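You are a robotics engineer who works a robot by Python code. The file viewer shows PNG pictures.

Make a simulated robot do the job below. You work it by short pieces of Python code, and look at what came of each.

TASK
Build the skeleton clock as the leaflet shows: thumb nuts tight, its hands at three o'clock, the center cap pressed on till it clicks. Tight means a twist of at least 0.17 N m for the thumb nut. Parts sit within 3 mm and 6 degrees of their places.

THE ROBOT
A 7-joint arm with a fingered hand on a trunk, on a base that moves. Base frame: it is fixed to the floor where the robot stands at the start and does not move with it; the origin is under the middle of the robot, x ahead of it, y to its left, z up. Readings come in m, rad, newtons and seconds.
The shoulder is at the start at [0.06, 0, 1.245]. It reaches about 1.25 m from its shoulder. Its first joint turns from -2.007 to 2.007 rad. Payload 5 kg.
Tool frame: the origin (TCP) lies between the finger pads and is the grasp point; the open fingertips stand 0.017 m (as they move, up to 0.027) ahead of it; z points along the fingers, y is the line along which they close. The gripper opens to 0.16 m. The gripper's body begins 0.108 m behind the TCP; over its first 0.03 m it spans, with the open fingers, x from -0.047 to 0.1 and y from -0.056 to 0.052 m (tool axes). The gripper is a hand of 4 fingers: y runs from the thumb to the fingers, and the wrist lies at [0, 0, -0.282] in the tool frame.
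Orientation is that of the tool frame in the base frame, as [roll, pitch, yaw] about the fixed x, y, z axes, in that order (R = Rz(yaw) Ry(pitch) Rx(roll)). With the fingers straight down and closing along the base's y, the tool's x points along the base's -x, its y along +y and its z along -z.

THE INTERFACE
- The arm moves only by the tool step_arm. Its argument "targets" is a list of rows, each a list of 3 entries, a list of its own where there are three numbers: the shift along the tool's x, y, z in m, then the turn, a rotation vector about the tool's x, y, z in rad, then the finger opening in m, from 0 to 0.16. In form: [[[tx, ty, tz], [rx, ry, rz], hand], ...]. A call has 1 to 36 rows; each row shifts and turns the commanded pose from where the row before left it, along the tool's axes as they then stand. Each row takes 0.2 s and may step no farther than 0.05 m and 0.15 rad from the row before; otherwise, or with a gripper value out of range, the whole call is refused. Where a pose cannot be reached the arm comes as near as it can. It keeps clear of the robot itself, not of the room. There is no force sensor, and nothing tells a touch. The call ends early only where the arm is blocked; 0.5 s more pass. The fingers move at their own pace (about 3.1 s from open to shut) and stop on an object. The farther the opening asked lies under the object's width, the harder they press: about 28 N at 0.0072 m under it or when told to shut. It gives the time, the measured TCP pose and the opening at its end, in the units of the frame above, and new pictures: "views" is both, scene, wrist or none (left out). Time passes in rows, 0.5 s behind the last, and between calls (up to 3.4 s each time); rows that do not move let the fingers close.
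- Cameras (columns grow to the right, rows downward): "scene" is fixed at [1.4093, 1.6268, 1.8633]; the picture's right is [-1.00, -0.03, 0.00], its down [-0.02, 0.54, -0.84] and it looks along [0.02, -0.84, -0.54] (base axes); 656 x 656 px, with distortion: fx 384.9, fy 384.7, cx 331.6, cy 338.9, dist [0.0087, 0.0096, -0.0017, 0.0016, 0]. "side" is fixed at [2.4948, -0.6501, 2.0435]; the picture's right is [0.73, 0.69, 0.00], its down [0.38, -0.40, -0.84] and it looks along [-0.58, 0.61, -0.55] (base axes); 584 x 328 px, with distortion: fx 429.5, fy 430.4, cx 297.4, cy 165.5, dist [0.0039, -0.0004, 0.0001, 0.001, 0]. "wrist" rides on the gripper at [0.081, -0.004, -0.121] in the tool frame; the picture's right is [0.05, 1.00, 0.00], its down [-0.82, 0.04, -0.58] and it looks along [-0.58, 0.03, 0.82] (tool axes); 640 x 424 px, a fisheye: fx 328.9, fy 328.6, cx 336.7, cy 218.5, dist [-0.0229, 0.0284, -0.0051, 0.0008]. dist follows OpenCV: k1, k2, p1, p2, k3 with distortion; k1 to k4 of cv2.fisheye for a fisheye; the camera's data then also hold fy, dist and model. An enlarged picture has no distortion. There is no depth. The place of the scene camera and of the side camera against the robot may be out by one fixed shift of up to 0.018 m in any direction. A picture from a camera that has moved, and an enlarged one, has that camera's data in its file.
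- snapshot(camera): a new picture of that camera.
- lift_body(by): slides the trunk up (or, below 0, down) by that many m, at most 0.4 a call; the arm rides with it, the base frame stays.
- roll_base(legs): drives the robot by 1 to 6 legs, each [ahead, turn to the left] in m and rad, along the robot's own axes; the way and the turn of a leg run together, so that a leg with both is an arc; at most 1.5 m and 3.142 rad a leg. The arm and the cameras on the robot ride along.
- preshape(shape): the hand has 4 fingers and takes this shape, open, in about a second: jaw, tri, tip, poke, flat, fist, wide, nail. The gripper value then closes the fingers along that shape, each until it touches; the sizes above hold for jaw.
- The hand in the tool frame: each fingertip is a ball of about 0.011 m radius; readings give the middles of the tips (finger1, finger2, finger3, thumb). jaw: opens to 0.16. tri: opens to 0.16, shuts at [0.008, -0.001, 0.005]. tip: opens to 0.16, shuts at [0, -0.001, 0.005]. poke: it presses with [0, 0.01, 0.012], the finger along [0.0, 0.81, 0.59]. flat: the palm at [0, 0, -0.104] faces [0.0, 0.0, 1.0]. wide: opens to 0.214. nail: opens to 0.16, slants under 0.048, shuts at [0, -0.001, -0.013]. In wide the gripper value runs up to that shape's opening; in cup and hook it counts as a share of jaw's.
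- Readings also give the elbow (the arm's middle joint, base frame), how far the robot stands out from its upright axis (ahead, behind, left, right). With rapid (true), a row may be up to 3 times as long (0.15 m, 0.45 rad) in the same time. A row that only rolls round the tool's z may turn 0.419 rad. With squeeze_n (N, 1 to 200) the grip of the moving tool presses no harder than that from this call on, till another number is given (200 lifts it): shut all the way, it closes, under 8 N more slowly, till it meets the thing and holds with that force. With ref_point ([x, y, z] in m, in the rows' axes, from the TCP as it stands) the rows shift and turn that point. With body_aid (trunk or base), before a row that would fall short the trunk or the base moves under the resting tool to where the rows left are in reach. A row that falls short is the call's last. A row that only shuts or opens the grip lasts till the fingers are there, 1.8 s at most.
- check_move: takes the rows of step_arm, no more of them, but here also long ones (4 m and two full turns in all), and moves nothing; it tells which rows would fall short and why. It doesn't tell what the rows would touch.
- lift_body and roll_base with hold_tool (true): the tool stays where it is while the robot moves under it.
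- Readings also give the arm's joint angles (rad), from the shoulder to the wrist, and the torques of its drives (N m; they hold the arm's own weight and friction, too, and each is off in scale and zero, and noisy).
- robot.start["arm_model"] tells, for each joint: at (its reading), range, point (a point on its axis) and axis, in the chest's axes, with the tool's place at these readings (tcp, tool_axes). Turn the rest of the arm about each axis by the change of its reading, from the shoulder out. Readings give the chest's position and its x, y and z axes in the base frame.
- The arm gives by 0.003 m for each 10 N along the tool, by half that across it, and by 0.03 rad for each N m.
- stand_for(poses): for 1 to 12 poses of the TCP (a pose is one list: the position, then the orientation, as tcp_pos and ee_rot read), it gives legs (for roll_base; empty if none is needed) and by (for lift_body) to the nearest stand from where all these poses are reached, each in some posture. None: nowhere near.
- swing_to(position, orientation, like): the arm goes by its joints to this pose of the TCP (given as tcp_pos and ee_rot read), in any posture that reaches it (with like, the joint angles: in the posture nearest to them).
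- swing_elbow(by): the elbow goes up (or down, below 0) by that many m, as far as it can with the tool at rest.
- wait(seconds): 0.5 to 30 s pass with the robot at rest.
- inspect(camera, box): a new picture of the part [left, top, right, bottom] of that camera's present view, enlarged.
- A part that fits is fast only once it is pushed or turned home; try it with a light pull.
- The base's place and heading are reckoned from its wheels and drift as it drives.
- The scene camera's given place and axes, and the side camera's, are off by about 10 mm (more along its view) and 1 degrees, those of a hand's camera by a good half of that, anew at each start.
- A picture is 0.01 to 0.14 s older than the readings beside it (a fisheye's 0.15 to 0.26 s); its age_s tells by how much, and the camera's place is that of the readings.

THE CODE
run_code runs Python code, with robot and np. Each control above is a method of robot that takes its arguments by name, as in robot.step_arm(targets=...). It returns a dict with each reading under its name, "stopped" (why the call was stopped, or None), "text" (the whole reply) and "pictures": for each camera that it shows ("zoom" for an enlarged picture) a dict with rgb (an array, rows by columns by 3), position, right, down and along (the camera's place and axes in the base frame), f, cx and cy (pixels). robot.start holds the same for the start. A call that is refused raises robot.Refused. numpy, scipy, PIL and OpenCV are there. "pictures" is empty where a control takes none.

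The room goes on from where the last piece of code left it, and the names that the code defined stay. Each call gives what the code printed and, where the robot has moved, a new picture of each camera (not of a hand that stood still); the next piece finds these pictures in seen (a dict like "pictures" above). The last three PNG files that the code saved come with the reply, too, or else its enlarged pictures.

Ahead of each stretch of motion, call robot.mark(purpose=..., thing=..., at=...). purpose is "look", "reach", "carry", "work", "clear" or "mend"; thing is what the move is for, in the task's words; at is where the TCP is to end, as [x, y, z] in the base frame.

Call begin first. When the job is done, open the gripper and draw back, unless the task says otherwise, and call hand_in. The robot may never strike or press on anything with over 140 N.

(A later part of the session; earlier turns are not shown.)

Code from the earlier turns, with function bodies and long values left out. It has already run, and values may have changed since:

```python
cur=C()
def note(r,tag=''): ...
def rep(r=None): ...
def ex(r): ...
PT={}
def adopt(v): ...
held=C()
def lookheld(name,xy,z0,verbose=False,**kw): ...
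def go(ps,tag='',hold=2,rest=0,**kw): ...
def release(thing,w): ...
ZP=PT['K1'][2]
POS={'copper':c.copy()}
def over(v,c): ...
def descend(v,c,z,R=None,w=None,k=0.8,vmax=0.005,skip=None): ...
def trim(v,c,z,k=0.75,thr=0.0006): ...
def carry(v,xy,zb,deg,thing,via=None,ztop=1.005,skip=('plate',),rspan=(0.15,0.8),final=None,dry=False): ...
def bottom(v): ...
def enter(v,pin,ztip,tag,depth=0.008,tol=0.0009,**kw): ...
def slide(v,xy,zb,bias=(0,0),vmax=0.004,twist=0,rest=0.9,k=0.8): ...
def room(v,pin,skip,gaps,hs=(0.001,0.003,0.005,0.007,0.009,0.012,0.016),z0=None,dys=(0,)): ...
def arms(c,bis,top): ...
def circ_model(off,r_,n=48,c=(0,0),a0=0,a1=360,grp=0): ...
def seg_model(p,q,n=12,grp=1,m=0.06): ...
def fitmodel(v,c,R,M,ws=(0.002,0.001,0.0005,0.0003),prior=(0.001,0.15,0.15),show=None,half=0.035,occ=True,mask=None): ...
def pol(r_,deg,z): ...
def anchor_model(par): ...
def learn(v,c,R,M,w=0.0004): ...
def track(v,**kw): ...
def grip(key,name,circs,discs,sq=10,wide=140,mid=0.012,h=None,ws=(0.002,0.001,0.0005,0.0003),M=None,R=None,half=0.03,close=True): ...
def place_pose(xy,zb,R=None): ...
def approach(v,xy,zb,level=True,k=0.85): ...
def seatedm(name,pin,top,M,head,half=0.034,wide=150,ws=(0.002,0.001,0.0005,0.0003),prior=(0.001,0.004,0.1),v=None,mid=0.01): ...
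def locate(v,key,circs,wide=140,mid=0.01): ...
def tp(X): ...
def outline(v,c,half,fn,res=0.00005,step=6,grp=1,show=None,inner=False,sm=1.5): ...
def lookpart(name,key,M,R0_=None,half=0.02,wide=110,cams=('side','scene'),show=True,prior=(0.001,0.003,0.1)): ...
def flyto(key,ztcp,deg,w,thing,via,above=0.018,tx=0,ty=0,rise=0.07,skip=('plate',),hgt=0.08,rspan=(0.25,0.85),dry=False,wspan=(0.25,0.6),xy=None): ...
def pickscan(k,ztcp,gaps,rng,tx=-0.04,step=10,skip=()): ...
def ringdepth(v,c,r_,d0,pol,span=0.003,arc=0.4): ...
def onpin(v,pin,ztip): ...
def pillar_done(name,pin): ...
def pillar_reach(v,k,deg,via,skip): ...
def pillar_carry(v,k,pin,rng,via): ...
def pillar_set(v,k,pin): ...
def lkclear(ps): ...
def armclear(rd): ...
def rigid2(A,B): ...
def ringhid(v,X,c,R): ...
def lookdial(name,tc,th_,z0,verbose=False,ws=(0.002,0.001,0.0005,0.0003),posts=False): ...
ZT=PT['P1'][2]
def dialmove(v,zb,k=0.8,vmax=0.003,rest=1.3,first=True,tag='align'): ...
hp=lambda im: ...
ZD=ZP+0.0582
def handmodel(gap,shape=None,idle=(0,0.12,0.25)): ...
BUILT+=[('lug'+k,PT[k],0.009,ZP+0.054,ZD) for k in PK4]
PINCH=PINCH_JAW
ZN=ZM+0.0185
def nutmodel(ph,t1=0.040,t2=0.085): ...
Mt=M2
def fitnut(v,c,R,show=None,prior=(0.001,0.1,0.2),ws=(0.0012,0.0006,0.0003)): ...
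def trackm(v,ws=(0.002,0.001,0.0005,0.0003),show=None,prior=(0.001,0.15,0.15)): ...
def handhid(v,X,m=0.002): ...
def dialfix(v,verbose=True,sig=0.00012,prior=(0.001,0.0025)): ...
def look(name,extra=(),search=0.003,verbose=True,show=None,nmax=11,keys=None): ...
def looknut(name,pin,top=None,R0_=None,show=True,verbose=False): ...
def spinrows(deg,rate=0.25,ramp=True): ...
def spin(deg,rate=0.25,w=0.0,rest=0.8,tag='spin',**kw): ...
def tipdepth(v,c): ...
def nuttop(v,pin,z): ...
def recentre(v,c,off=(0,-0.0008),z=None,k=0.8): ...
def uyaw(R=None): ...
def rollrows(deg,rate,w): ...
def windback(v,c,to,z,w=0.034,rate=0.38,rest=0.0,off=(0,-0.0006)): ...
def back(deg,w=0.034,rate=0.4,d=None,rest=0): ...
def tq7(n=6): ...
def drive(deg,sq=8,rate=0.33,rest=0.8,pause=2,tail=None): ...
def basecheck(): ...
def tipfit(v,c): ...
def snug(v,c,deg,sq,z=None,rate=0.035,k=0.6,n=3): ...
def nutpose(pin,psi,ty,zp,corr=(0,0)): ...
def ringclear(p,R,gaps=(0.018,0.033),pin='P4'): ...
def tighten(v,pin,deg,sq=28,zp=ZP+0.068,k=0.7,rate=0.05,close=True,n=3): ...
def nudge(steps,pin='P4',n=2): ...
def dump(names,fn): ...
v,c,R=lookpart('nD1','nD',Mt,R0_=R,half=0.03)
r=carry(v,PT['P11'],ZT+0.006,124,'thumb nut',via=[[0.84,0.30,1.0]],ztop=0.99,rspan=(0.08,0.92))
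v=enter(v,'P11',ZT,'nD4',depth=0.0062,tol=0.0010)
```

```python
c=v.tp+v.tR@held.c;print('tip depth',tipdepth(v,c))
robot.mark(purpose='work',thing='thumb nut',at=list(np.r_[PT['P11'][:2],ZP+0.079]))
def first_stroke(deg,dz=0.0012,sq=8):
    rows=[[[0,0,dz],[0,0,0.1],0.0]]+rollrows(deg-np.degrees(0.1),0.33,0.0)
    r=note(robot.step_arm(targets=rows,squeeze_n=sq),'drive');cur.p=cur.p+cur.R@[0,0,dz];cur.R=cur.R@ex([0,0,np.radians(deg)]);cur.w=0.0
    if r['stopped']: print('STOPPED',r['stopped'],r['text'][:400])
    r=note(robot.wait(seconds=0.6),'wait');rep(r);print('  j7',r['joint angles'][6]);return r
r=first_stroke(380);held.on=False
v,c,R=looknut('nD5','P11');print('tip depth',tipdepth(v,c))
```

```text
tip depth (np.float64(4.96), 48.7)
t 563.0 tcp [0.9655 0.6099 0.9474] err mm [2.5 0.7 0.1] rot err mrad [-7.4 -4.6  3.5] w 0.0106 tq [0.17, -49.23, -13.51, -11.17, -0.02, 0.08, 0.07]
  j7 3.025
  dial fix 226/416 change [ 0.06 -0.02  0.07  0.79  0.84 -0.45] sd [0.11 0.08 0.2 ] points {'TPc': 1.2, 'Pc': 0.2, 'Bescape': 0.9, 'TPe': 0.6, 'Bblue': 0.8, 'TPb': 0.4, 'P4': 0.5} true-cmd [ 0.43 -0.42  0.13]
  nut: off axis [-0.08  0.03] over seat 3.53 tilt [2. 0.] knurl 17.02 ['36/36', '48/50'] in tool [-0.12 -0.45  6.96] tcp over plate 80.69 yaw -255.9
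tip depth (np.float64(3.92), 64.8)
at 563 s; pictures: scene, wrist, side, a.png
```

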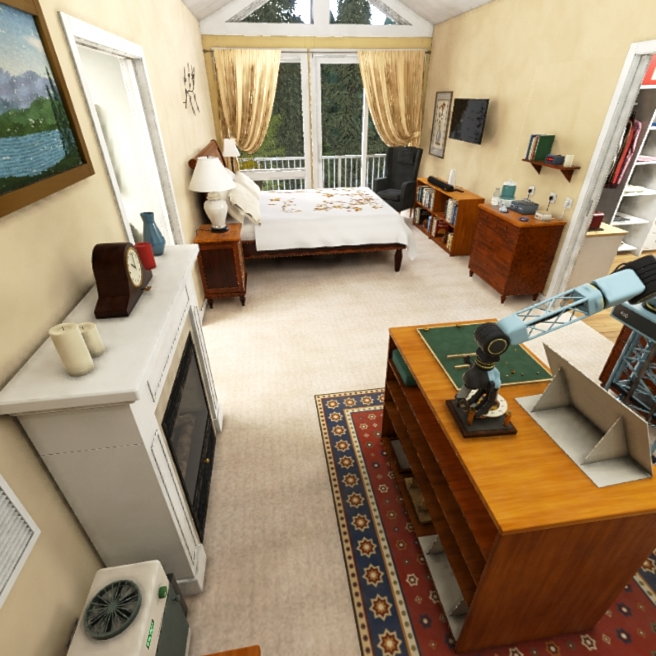

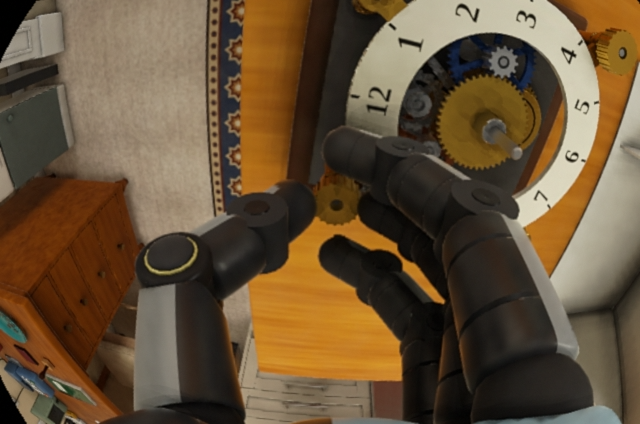

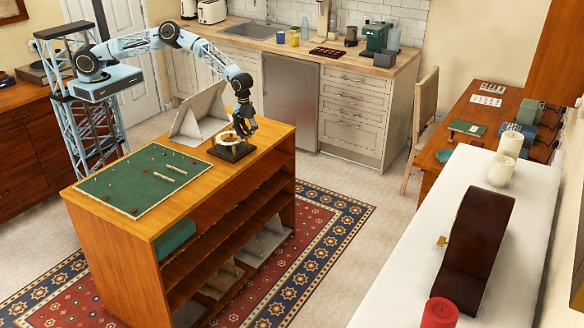

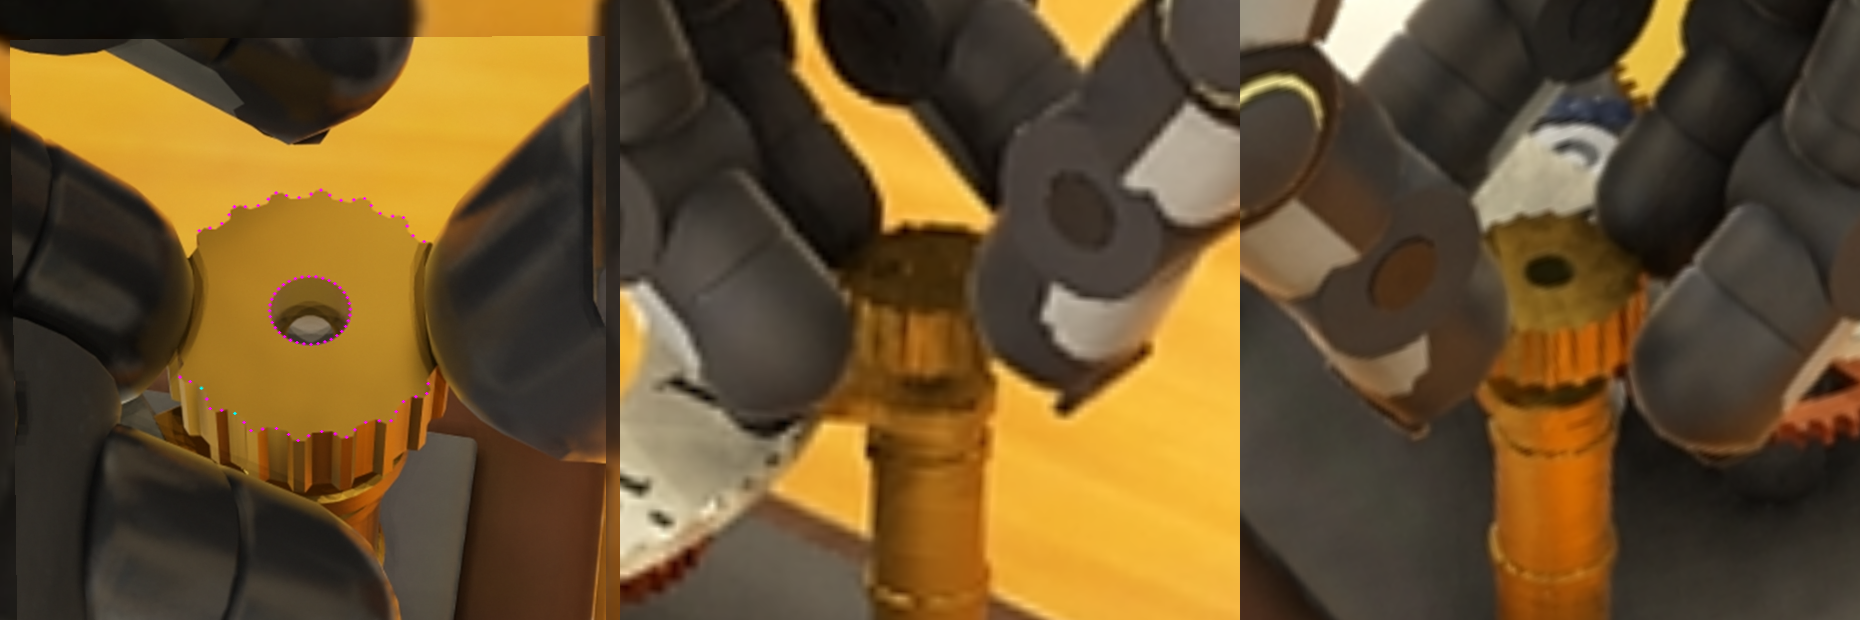

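```python
def stroke(deg,dz=0.0,d=None,rest=0):
    d=np.zeros(3) if d is None else np.array(d,float);d=d+[0,0,dz]
    r=back(deg,w=0.033,d=d)
    if r['stopped']: return r
    return drive(deg,sq=8,rest=rest)
r=stroke(378,dz=-0.0014)
print('tcp',round((r['tcp_pos'][2]-ZP)*1e3,1))
if not r['stopped']: r=stroke(378,dz=-0.0005,rest=0.6)
v,c,R=looknut('nD6','P11');print('tip depth',tipdepth(v,c))
```

```text
t 568.9 tcp [0.9639 0.6094 0.9464] err mm [0.9 0.2 0.5] rot err mrad [-7.7 -6.6 10.4] w 0.0344 tq [-0.1, -51.31, 7.77, -12.01, -0.07, 0.31, 0.09]
t 574.8 tcp [0.9655 0.6088 0.9451] err mm [ 2.5 -0.4 -0.8] rot err mrad [-0.4 -8.  -1.5] w 0.0113 tq [-0.14, -49.66, -14.15, -10.13, -0.4, 0.67, 0.04]
  j7 3.026
tcp 78.4
t 580.8 tcp [0.9656 0.6084 0.9446] err mm [ 2.6 -0.8 -0.8] rot err mrad [-6.1 -5.5 -0.6] w 0.0344 tq [-0.2, -50.91, 7.9, -11.81, 0.06, 0.22, 0.12]
t 587.2 tcp [0.9641 0.6092 0.9466] err mm [1.1 0.  1.2] rot err mrad [ 0.8 -8.7 -2.5] w 0.0111 tq [0.53, -49.3, -13.63, -10.07, -0.45, 0.74, 0.1]
  j7 3.019
  dial fix 255/417 change [ 0.03 -0.    0.02  0.8   1.24 -0.25] sd [0.08 0.08 0.16] points {'Pc': 0.3, 'P11': 0.2, 'Bescape': 1.4, 'TPe': 0.2, 'Bblue': 0.8, 'TPb': 0.3, 'P4': 1.0} true-cmd [ 1.16 -0.59  0.85]
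  nut: off axis [ 0.01 -0.09] over seat 2.32 tilt [-1.  2.] knurl 1.4 ['36/36', '48/52'] in tool [-0.28  0.21  6.99] tcp over plate 79.51 yaw -256.2
tip depth (np.float64(2.42), 95.6)
at 587 s; pictures: scene, wrist, side, a.png
```

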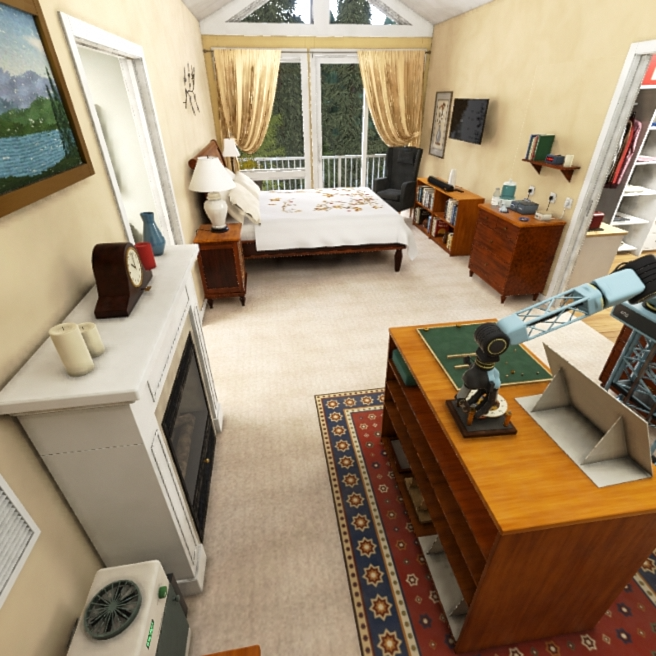

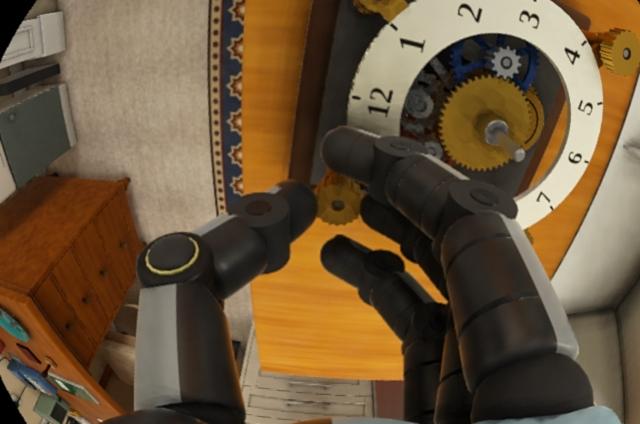

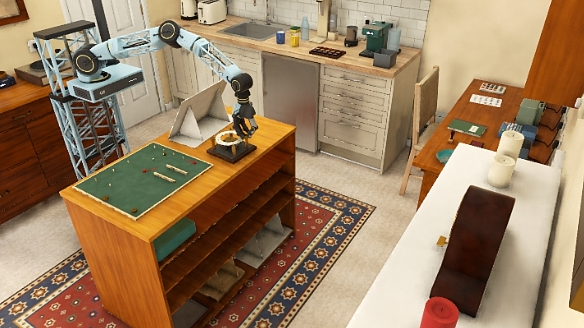

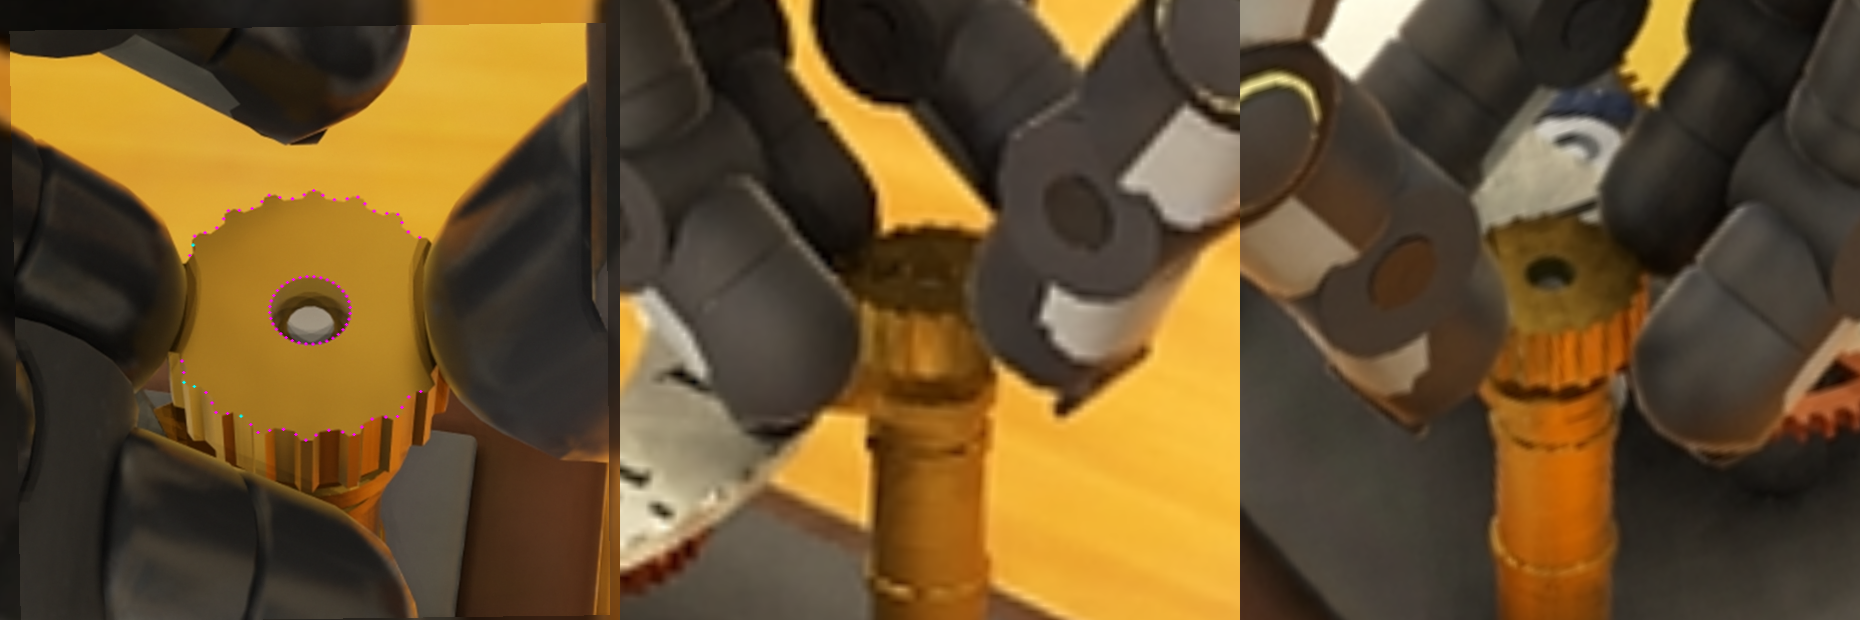

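```python
r=back(378,w=0.034,rest=0.5)
v,c,R=looknut('nD7','P11',show=False);print('tip depth after the return',tipdepth(v,c))
r=drive(378,sq=8,pause=4,rest=0.5)
v,c,R=looknut('nD8','P11');print('tip depth',tipdepth(v,c))
```

```text
t 593.9 tcp [0.9658 0.6096 0.9455] err mm [2.8 0.4 0.1] rot err mrad [-1.4 -7.3 -1.6] w 0.0344 tq [-0.22, -51.6, 8.24, -11.76, -0.01, 0.27, 0.11]
  dial fix 239/382 change [ 0.02  0.02  0.   -0.23  0.44 -0.42] sd [0.08 0.06 0.16] points {'P1': 0.5, 'P11': 0.3, 'Bescape': 1.3, 'TPe': 0.4, 'Bblue': 0.6, 'TPb': 0.6} true-cmd [1.38 0.18 0.02]
  nut: off axis [ 0.04 -0.  ] over seat 2.27 tilt [1. 2.] knurl 1.41 ['36/36', '74/80'] in tool [0.13 0.6  6.2 ] tcp over plate 78.67 yaw 122.0
tip depth after the return (np.float64(2.42), 96.5)
t 600.8 tcp [0.9663 0.6095 0.9452] err mm [ 3.3  0.3 -0.2] rot err mrad [-1.1 -5.1 -0.5] w 0.0125 tq [-0.37, -48.38, -13.06, -8.77, -0.36, 1.11, 0.1]
  j7 3.016
  dial fix 299/414 change [ 0.06 -0.01  0.02  0.59  1.46 -0.53] sd [0.08 0.07 0.15] points {'Pc': 0.4, 'P11': 0.4, 'Bescape': 0.9, 'TPe': 0.7, 'Bblue': 0.7, 'TPb': 0.5, 'TPc': 1.4} true-cmd [ 1.74  0.37 -0.32]
  nut: off axis [ 0.   -0.02] over seat 1.2 tilt [ 1. -0.] knurl 1.11 ['36/36', '47/51'] in tool [0.44 0.95 6.93] tcp over plate 78.34 yaw -256.0
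tip depth (np.float64(1.42), 103.9)
at 601 s; pictures: scene, wrist, side, a.png
```

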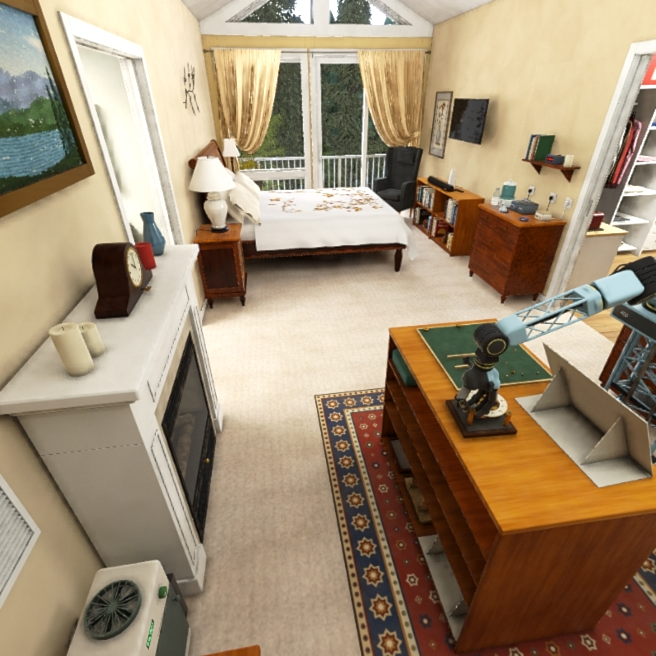

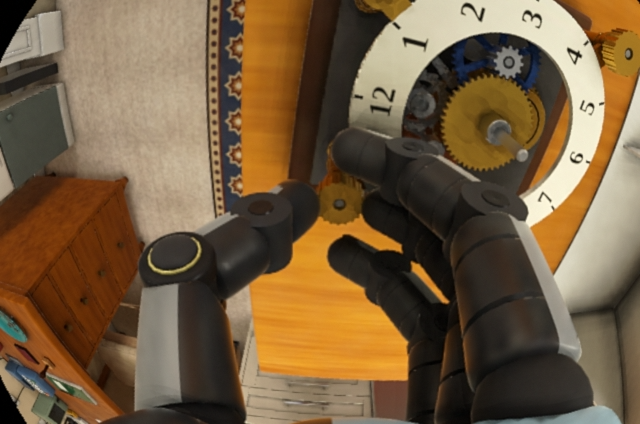

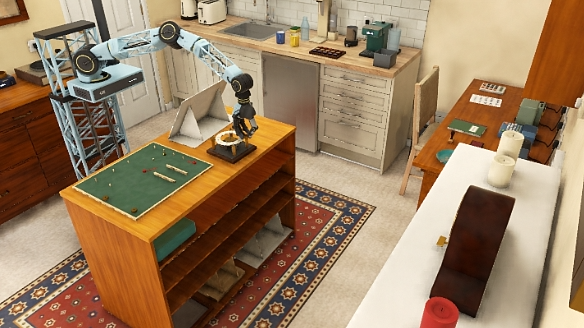

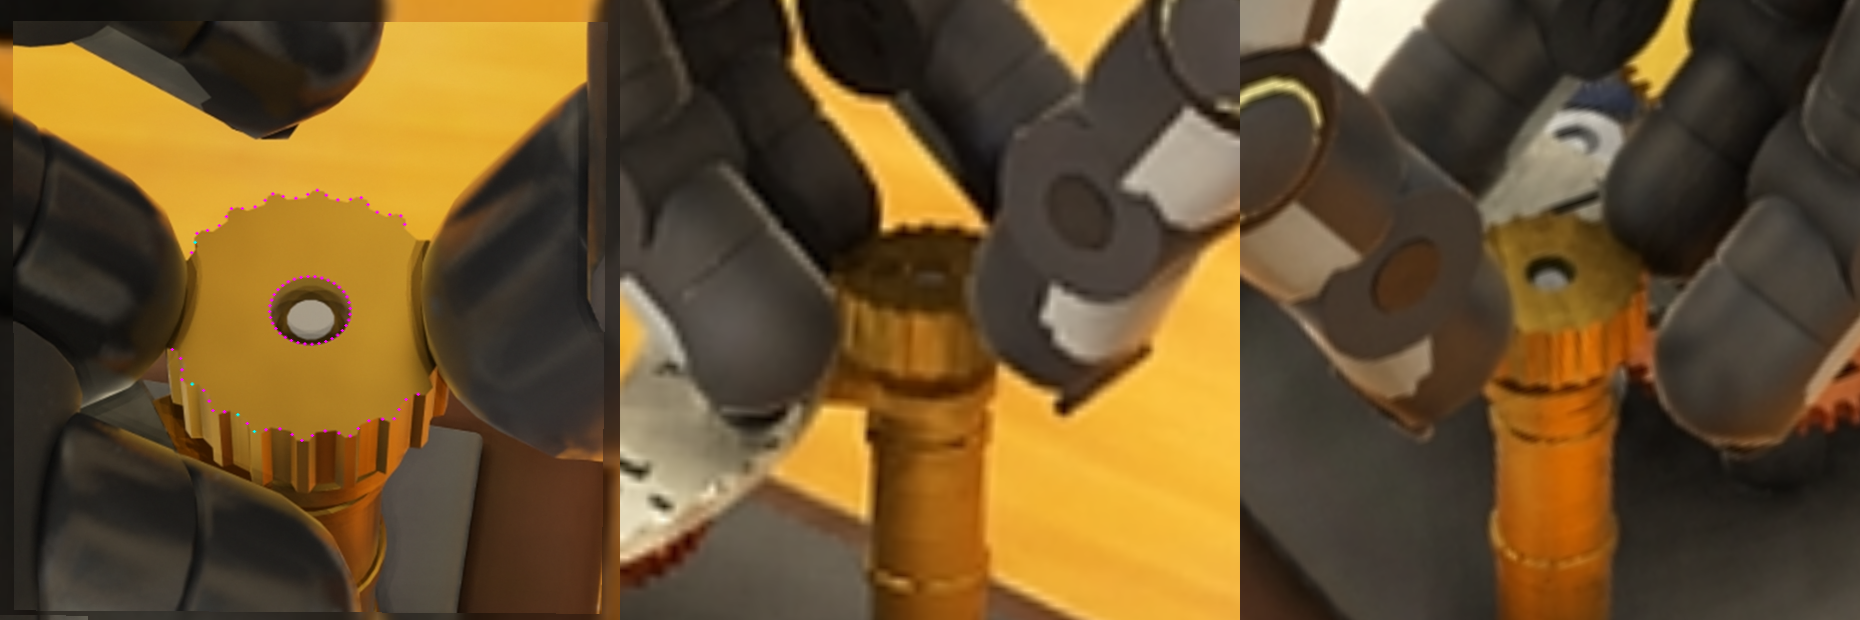

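```python
r=back(378,w=0.034,d=np.array([-0.0012,0,0.0002]))
r=drive(378,sq=8,pause=5,rest=0.5)
v,c,R=looknut('nD9','P11');print('tip depth',tipdepth(v,c),tipfit(v,c))
```

```text
t 607.1 tcp [0.964  0.6076 0.9455] err mm [ 2.2 -1.6 -0.1] rot err mrad [-3.8 -5.3  0.4] w 0.0359 tq [-0.71, -51.42, 8.41, -11.5, -0.05, 0.21, 0.12]
t 614.1 tcp [0.9638 0.6095 0.9488] err mm [2.  0.3 3.2] rot err mrad [-3.1 -9.7 -4.4] w 0.0077 tq [-0.08, -46.32, -12.86, -9.41, -0.12, 0.33, 0.15]
  j7 3.021
  dial fix 190/401 change [ 0.04 -0.01  0.04  0.87  1.21 -0.3 ] sd [0.08 0.07 0.16] points {'Pc': 0.1, 'P11': 0.5, 'Bescape': 1.1, 'TPe': 0.4, 'Bblue': 0.9, 'TPb': 0.5, 'P4': 0.8, 'TPc': 1.4} true-cmd [1.25 0.3  2.38]
  nut: off axis [-0.06  0.23] over seat 0.18 tilt [-0. -2.] knurl 10.17 ['36/36', '49/50'] in tool [ 0.5  -0.62 10.87] tcp over plate 81.24 yaw -256.1
tip depth (np.float64(0.84), 103.0) (np.float64(0.817), np.float64(1.992), np.float64(1.0))
at 614 s; pictures: scene, wrist, side, a.png
```

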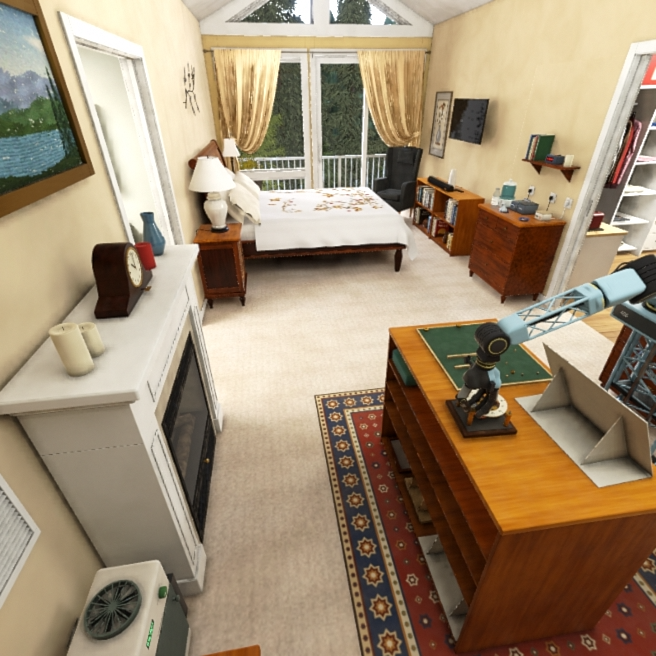

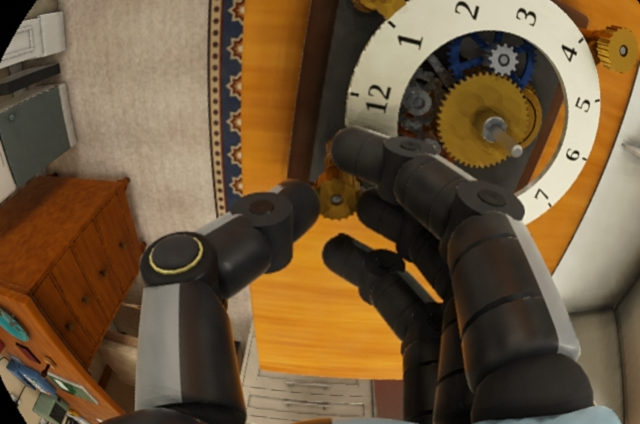

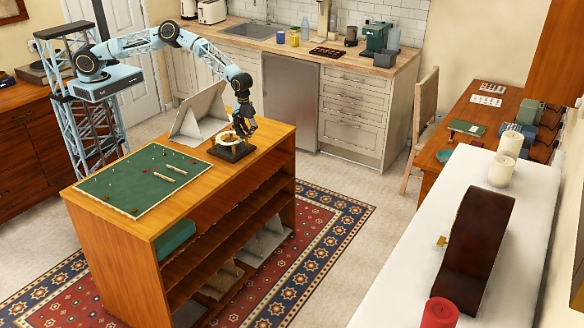

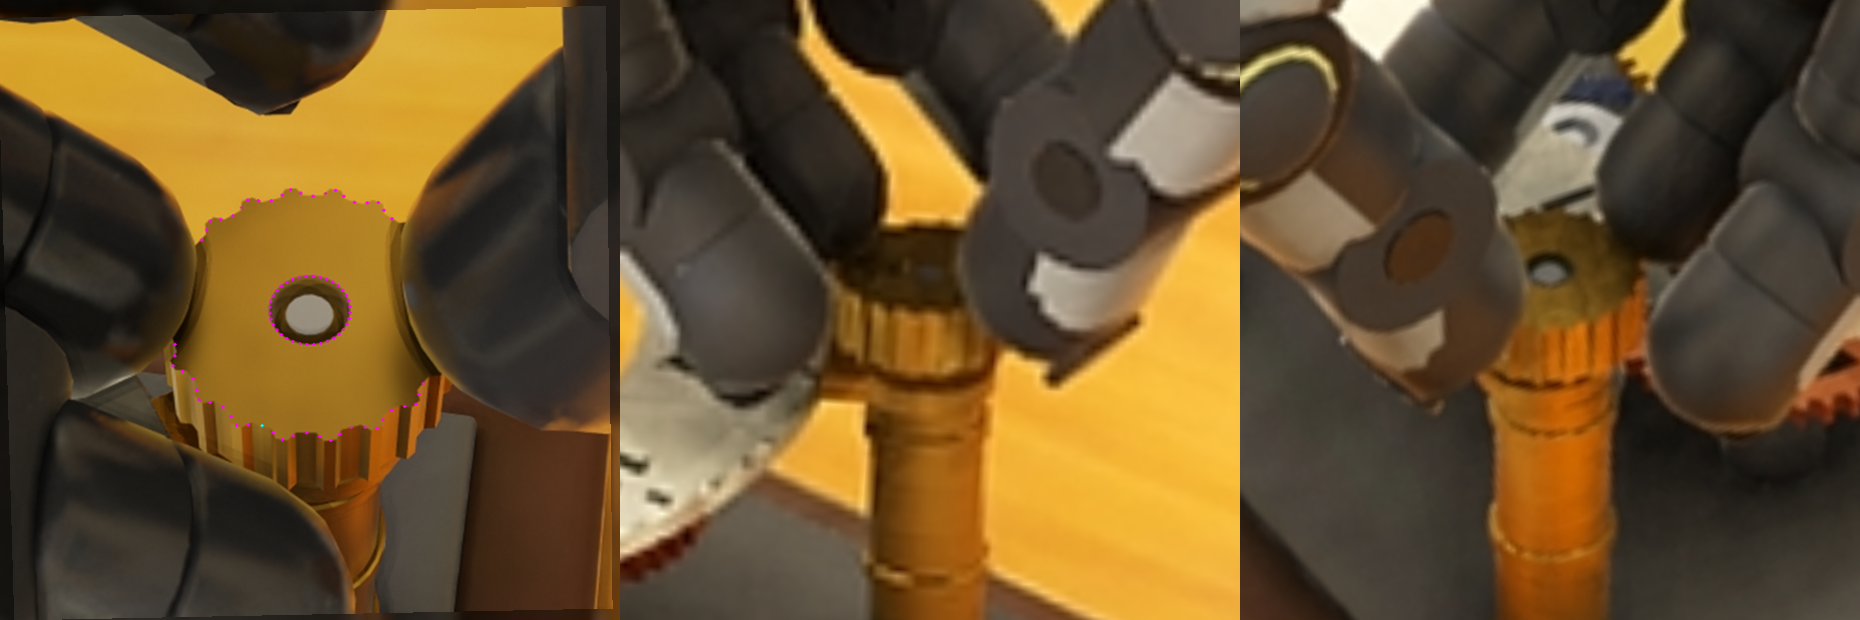

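```python
KN={'P4':2.1,'P11':10.17}
BUILT.append(('nutP11',PT['P11'].copy(),0.0125,ZD,ZD+0.012))
r=release('thumb nut',0.034)
r=flyto('nA',ZN,-60,0.038,'thumb nut',via=[[0.98,0.28,1.0]],above=0.015,rise=0.05,skip=('plate','P11','pilP11','nutP11','lugP11'),hgt=0.07,rspan=(0.07,0.88))
v,c,R=lookpart('nA0','nA',Mt,half=0.03)
```

```text
t 616.3 tcp [0.963  0.6094 0.9445] err mm [ 1.2  0.2 -1.1] rot err mrad [-4.1 -5.8  0.5] w 0.0348 tq [-0.17, -51.07, -14.34, -11.43, -0.02, 0.25, 0.09]
rows 34 least clearance mm 6.5 ring row 0 leaflet 215
every row is in reach
t 624.8 tcp [ 1.0021 -0.0692  0.8875] err mm [0.8 0.6 2.1] rot err mrad [-4.  -3.  -1.4] w 0.0371 tq [-0.58, -52.71, -1.26, -14.02, 0.1, 0.21, 0.09]
[0.569, 1.227, 0.056, 0.916, -0.07, 1.005, -0.834]
  part seen at [ 0.01 -0.02 -0.01] ['36/36', '80/80'] landmarks 2 tcp over mat 34.89 tcp over part top 22.91
part off the pinch (tool x,y) mm [ 0.1  -0.77] pinch over top 17.71 balls (read) over top [16.1 19. ] tilt [ 2.  -3.9]
at 625 s; pictures: scene, wrist, side, a.png
```

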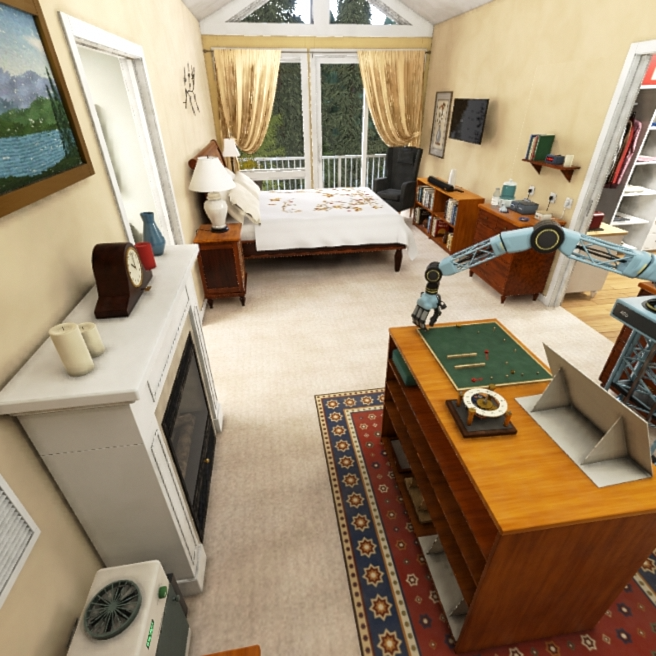

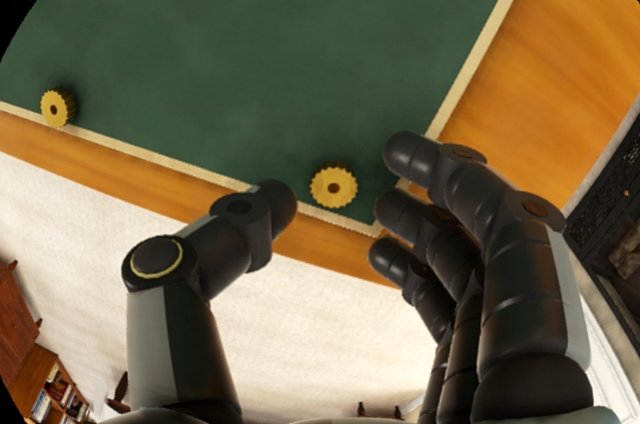

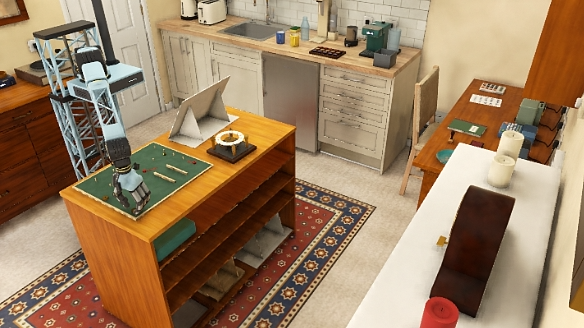

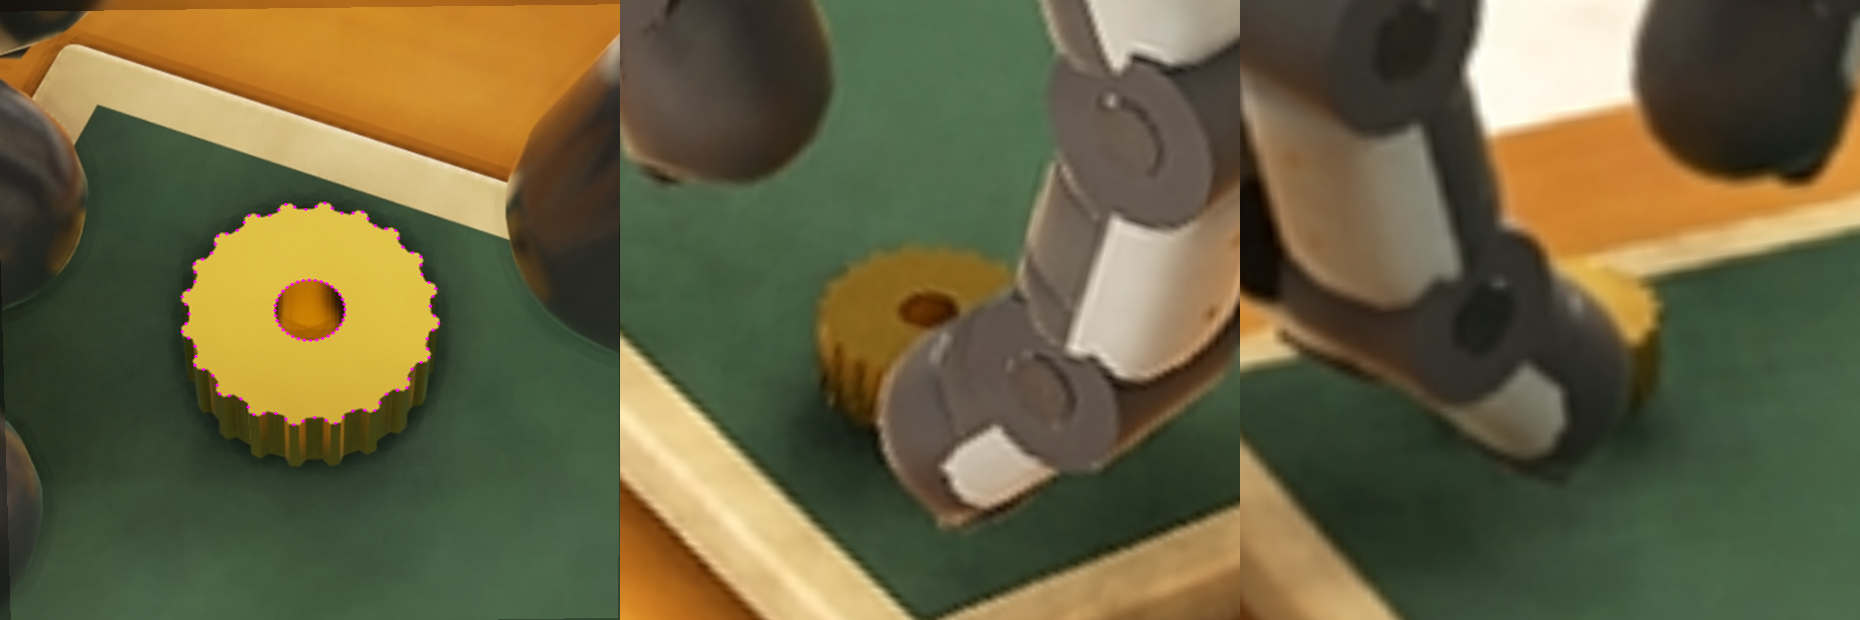

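```python
def nut_pick(key,v,c,R):
    POS[key]=c.copy()
    r=descend(v,c,c[2]+0.0185-0.012-0.0052+0.0003,w=0.034)
    v,c,R=lookpart(key+'1',key,Mt,R0_=R,half=0.03,cams=());d=over(v,c)
    if abs(d[0])>0.0012 or abs(d[1])>0.0025 or abs(v.tp[2]-c[2]-0.006)>0.0016: print('not centred');return v,c,R,False
    POS[key]=c.copy();held.head=None
    r=go([(cur.p,cur.R,0.0)],'close',hold=0,rest=1.2,squeeze_n=6);print(r['fingertips'])
    v=grip(key,key+'2',None,[(0,0.0125),(0.01,0.0125)],sq=6,wide=110,mid=0.002,h=0.012,M=Mt,R=R,half=0.03,close=False)
    return v,c,R,True
v,c,R,ok=nut_pick('nA',v,c,R)
if ok:
    for deg in (105,112,120):
        print(deg);carry(v,PT['P1'],ZT+0.006,deg,'thumb nut',via=[[0.99,0.25,1.0]],ztop=0.99,rspan=(0.08,0.92),dry=True)
```

```text
t 627.3 tcp [ 1.0024 -0.071   0.8712] err mm [ 1.  -1.3  0.5] rot err mrad [-0.1 -1.  -1.9] w 0.0347 tq [-0.3, -52.91, -1.55, -13.81, 0.03, 0.22, 0.1]
  part seen at [-0.02  0.02  0.05] ['36/36', '80/80'] landmarks 2 tcp over mat 19.2 tcp over part top 7.18
part off the pinch (tool x,y) mm [ 1.24 -0.2 ] pinch over top 1.98 balls (read) over top [1.4 3.5] tilt [ 1.5 -4.4]
part off the pinch (tool x,y) mm [ 1.24 -0.2 ] pinch over top 1.98 balls (read) over top [1.4 3.5] tilt [ 1.5 -4.4]
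not centred
at 627 s; pictures: scene, wrist, side, a.png
```

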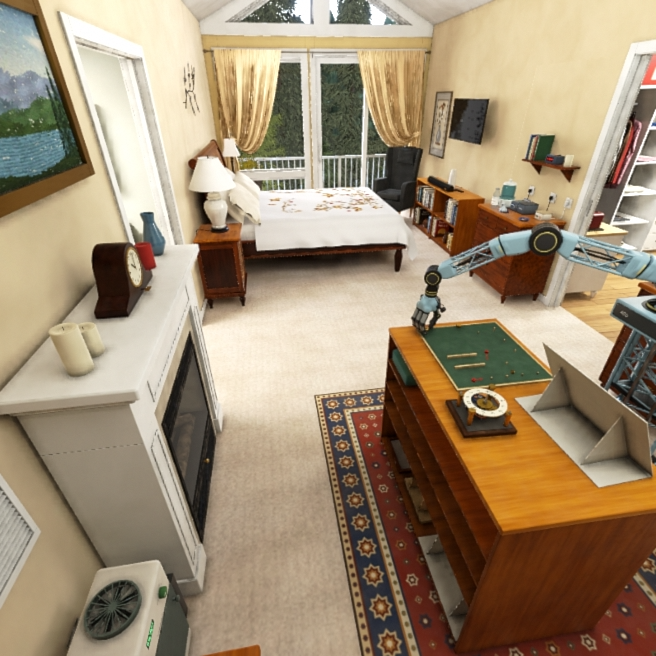

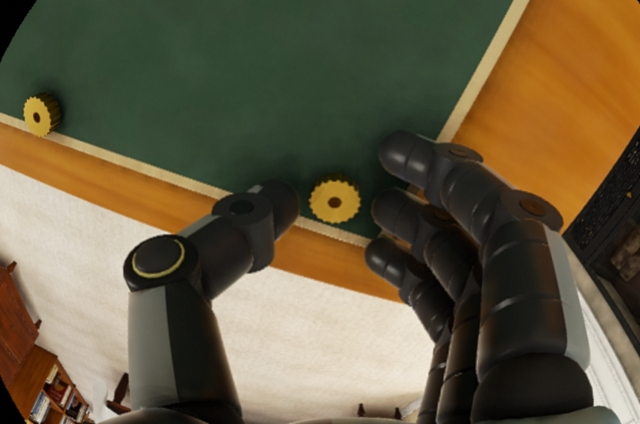

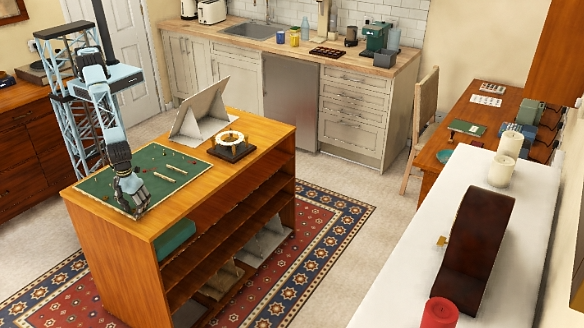

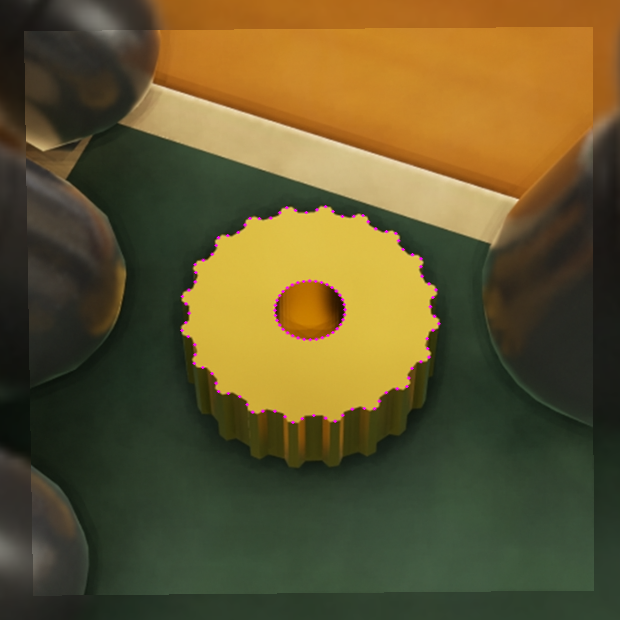

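```python
def nut_close(key,v,c,R,trim_=True):
    POS[key]=c.copy();held.head=None;ps=[]
    if trim_:
        adopt(v);tg=np.r_[c[:2],c[2]+0.0005]-cur.R@PINCH;d=(tg-cur.p)*[0.75,0.75,0.9];ps=[(cur.p+d,cur.R,cur.w)]
    p=ps[-1][0] if ps else cur.p
    r=go(ps+[(p,cur.R,0.0)],'close',hold=0,rest=1.2,squeeze_n=6);print(r['fingertips'])
    return grip(key,key+'2',None,[(0,0.0125),(0.01,0.0125)],sq=6,wide=110,mid=0.002,h=0.012,M=Mt,R=R,half=0.03,close=False)
v=nut_close('nA',v,c,R)
for deg in (105,112,120):
    print(deg);carry(v,PT['P1'],ZT+0.006,deg,'thumb nut',via=[[0.99,0.25,1.0]],ztop=0.99,rspan=(0.08,0.92),dry=True)
```

```text
t 629.9 tcp [ 1.0001 -0.0712  0.8695] err mm [-1.4 -1.2 -0.2] rot err mrad [ 0.4 -1.5 -1.7] w 0.013 tq [-0.61, -53.13, -1.12, -13.54, 0.12, 0.18, 0.1]
[[0.0296, 0.0055, 0.005], [-0.001, 0.0217, 0.006], [-0.0303, 0.0062, 0.0048], [0.0, -0.0216, 0.0051]]
  held: moved [-0.13 -0.61  0.06] turned mrad [21.5 -1.8 27.5] ['36/36', '55/55']
bottom off axis mm [-0.68 -0.57] height over seat -0.04 tilt mrad [17.7 12.8]
  top in tool [ 0.69 -0.14  5.9 ]
105
rows 30 least clearance mm 3.1 mat row 0 leaflet 239
every row is in reach
112
rows 31 least clearance mm 3.0 mat row 0 leaflet 238
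every row is in reach
120
rows 32 least clearance mm 2.8 mat row 0 leaflet 234
every row is in reach
at 630 s; pictures: scene, wrist, side, a.png
```

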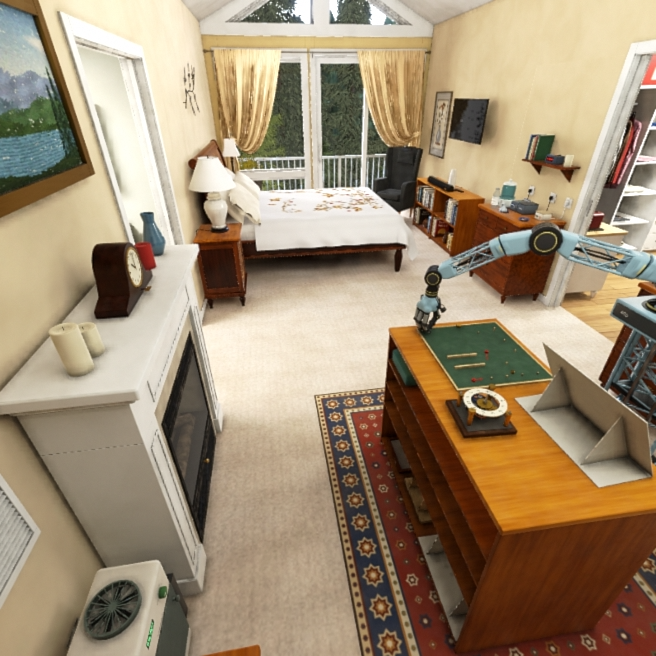

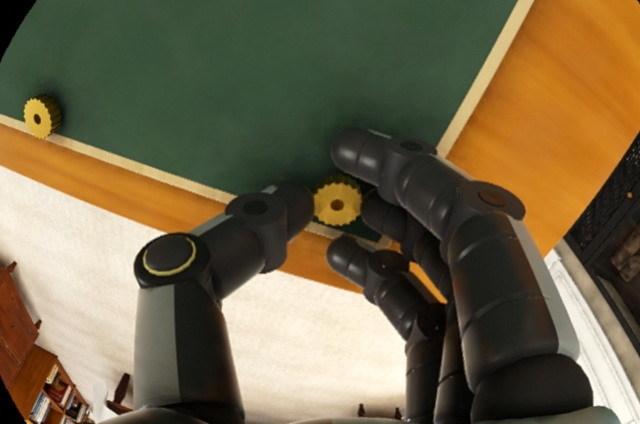

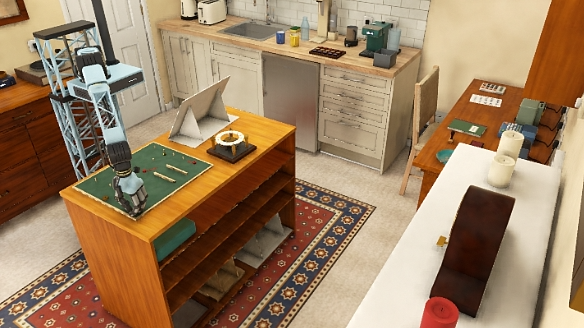

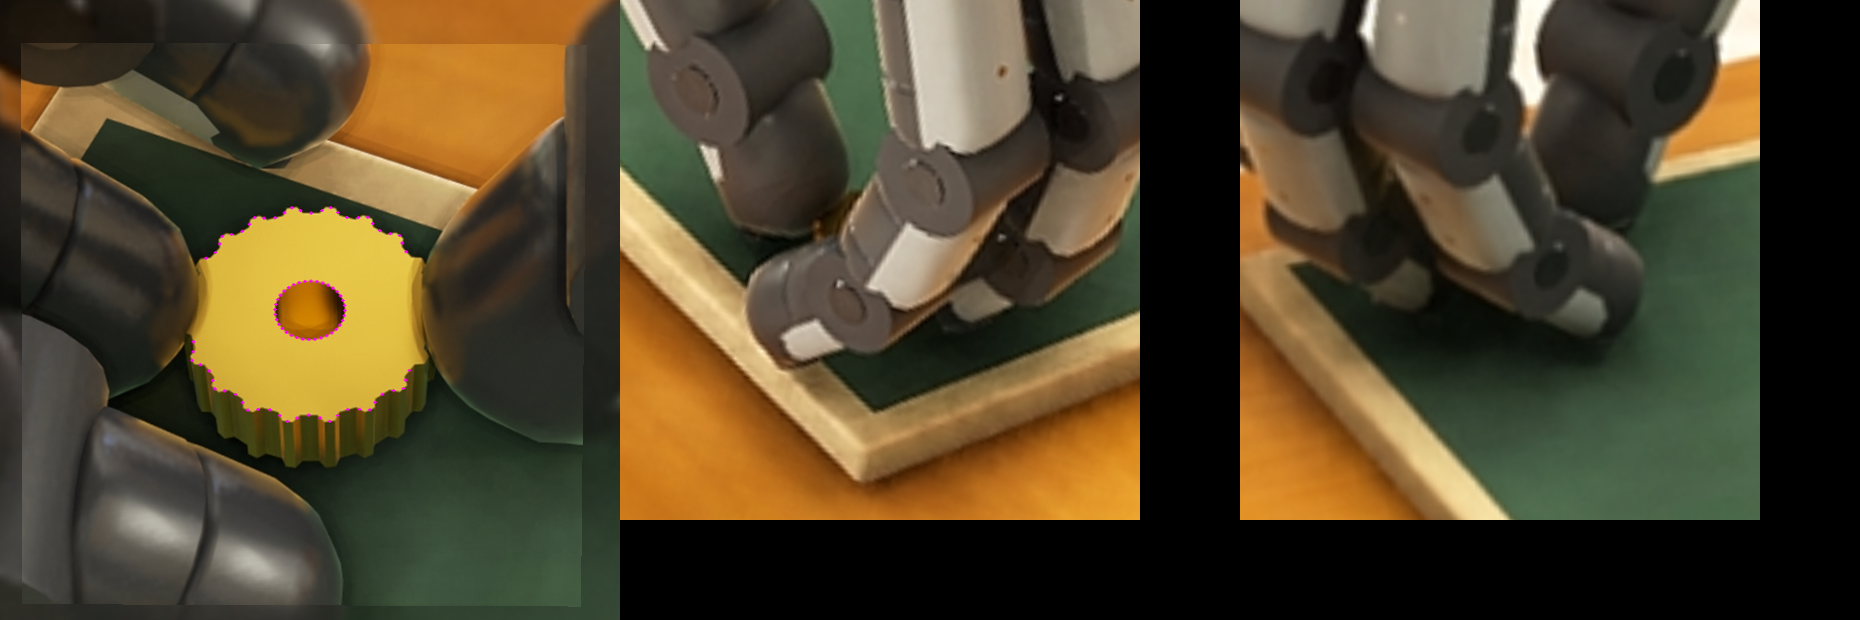

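```python
r=carry(v,PT['P1'],ZT+0.006,117,'thumb nut',via=[[0.99,0.25,1.0]],ztop=0.99,rspan=(0.08,0.92))
v=lookheld('nA3',PT['P1'],ZT)
```

```text
rows 32 least clearance mm 2.9 mat row 0 leaflet 236
every row is in reach
t 638.1 tcp [0.9788 0.5138 0.9603] err mm [ 1.4  3.4 -0.3] rot err mrad [-1.   1.1 -4.4] w 0.0106 tq [-0.23, -50.22, 9.76, -11.48, 0.03, 0.33, 0.08]
[0.175, 1.175, 0.663, 1.052, -0.672, 1.143, -2.946]
  dial fix 264/287 change [0.03 0.18 0.14 0.35 0.83 1.08] sd [0.1  0.17 0.16] points {'P4': 1.9, 'P11': 1.9, 'hourh': 0.5} true-cmd [0.44 3.84 0.11]
  held: moved [-0.17  0.22  0.97] turned mrad [10.2 -0.2 34.7] ['36/36', '50/53']
bottom off axis mm [0.21 3.93] height over seat 5.14 tilt mrad [-6.9 -3.9]
  landmarks 3 top off axis [0.13 3.88]
at 638 s; pictures: scene, wrist, side, a.png
```

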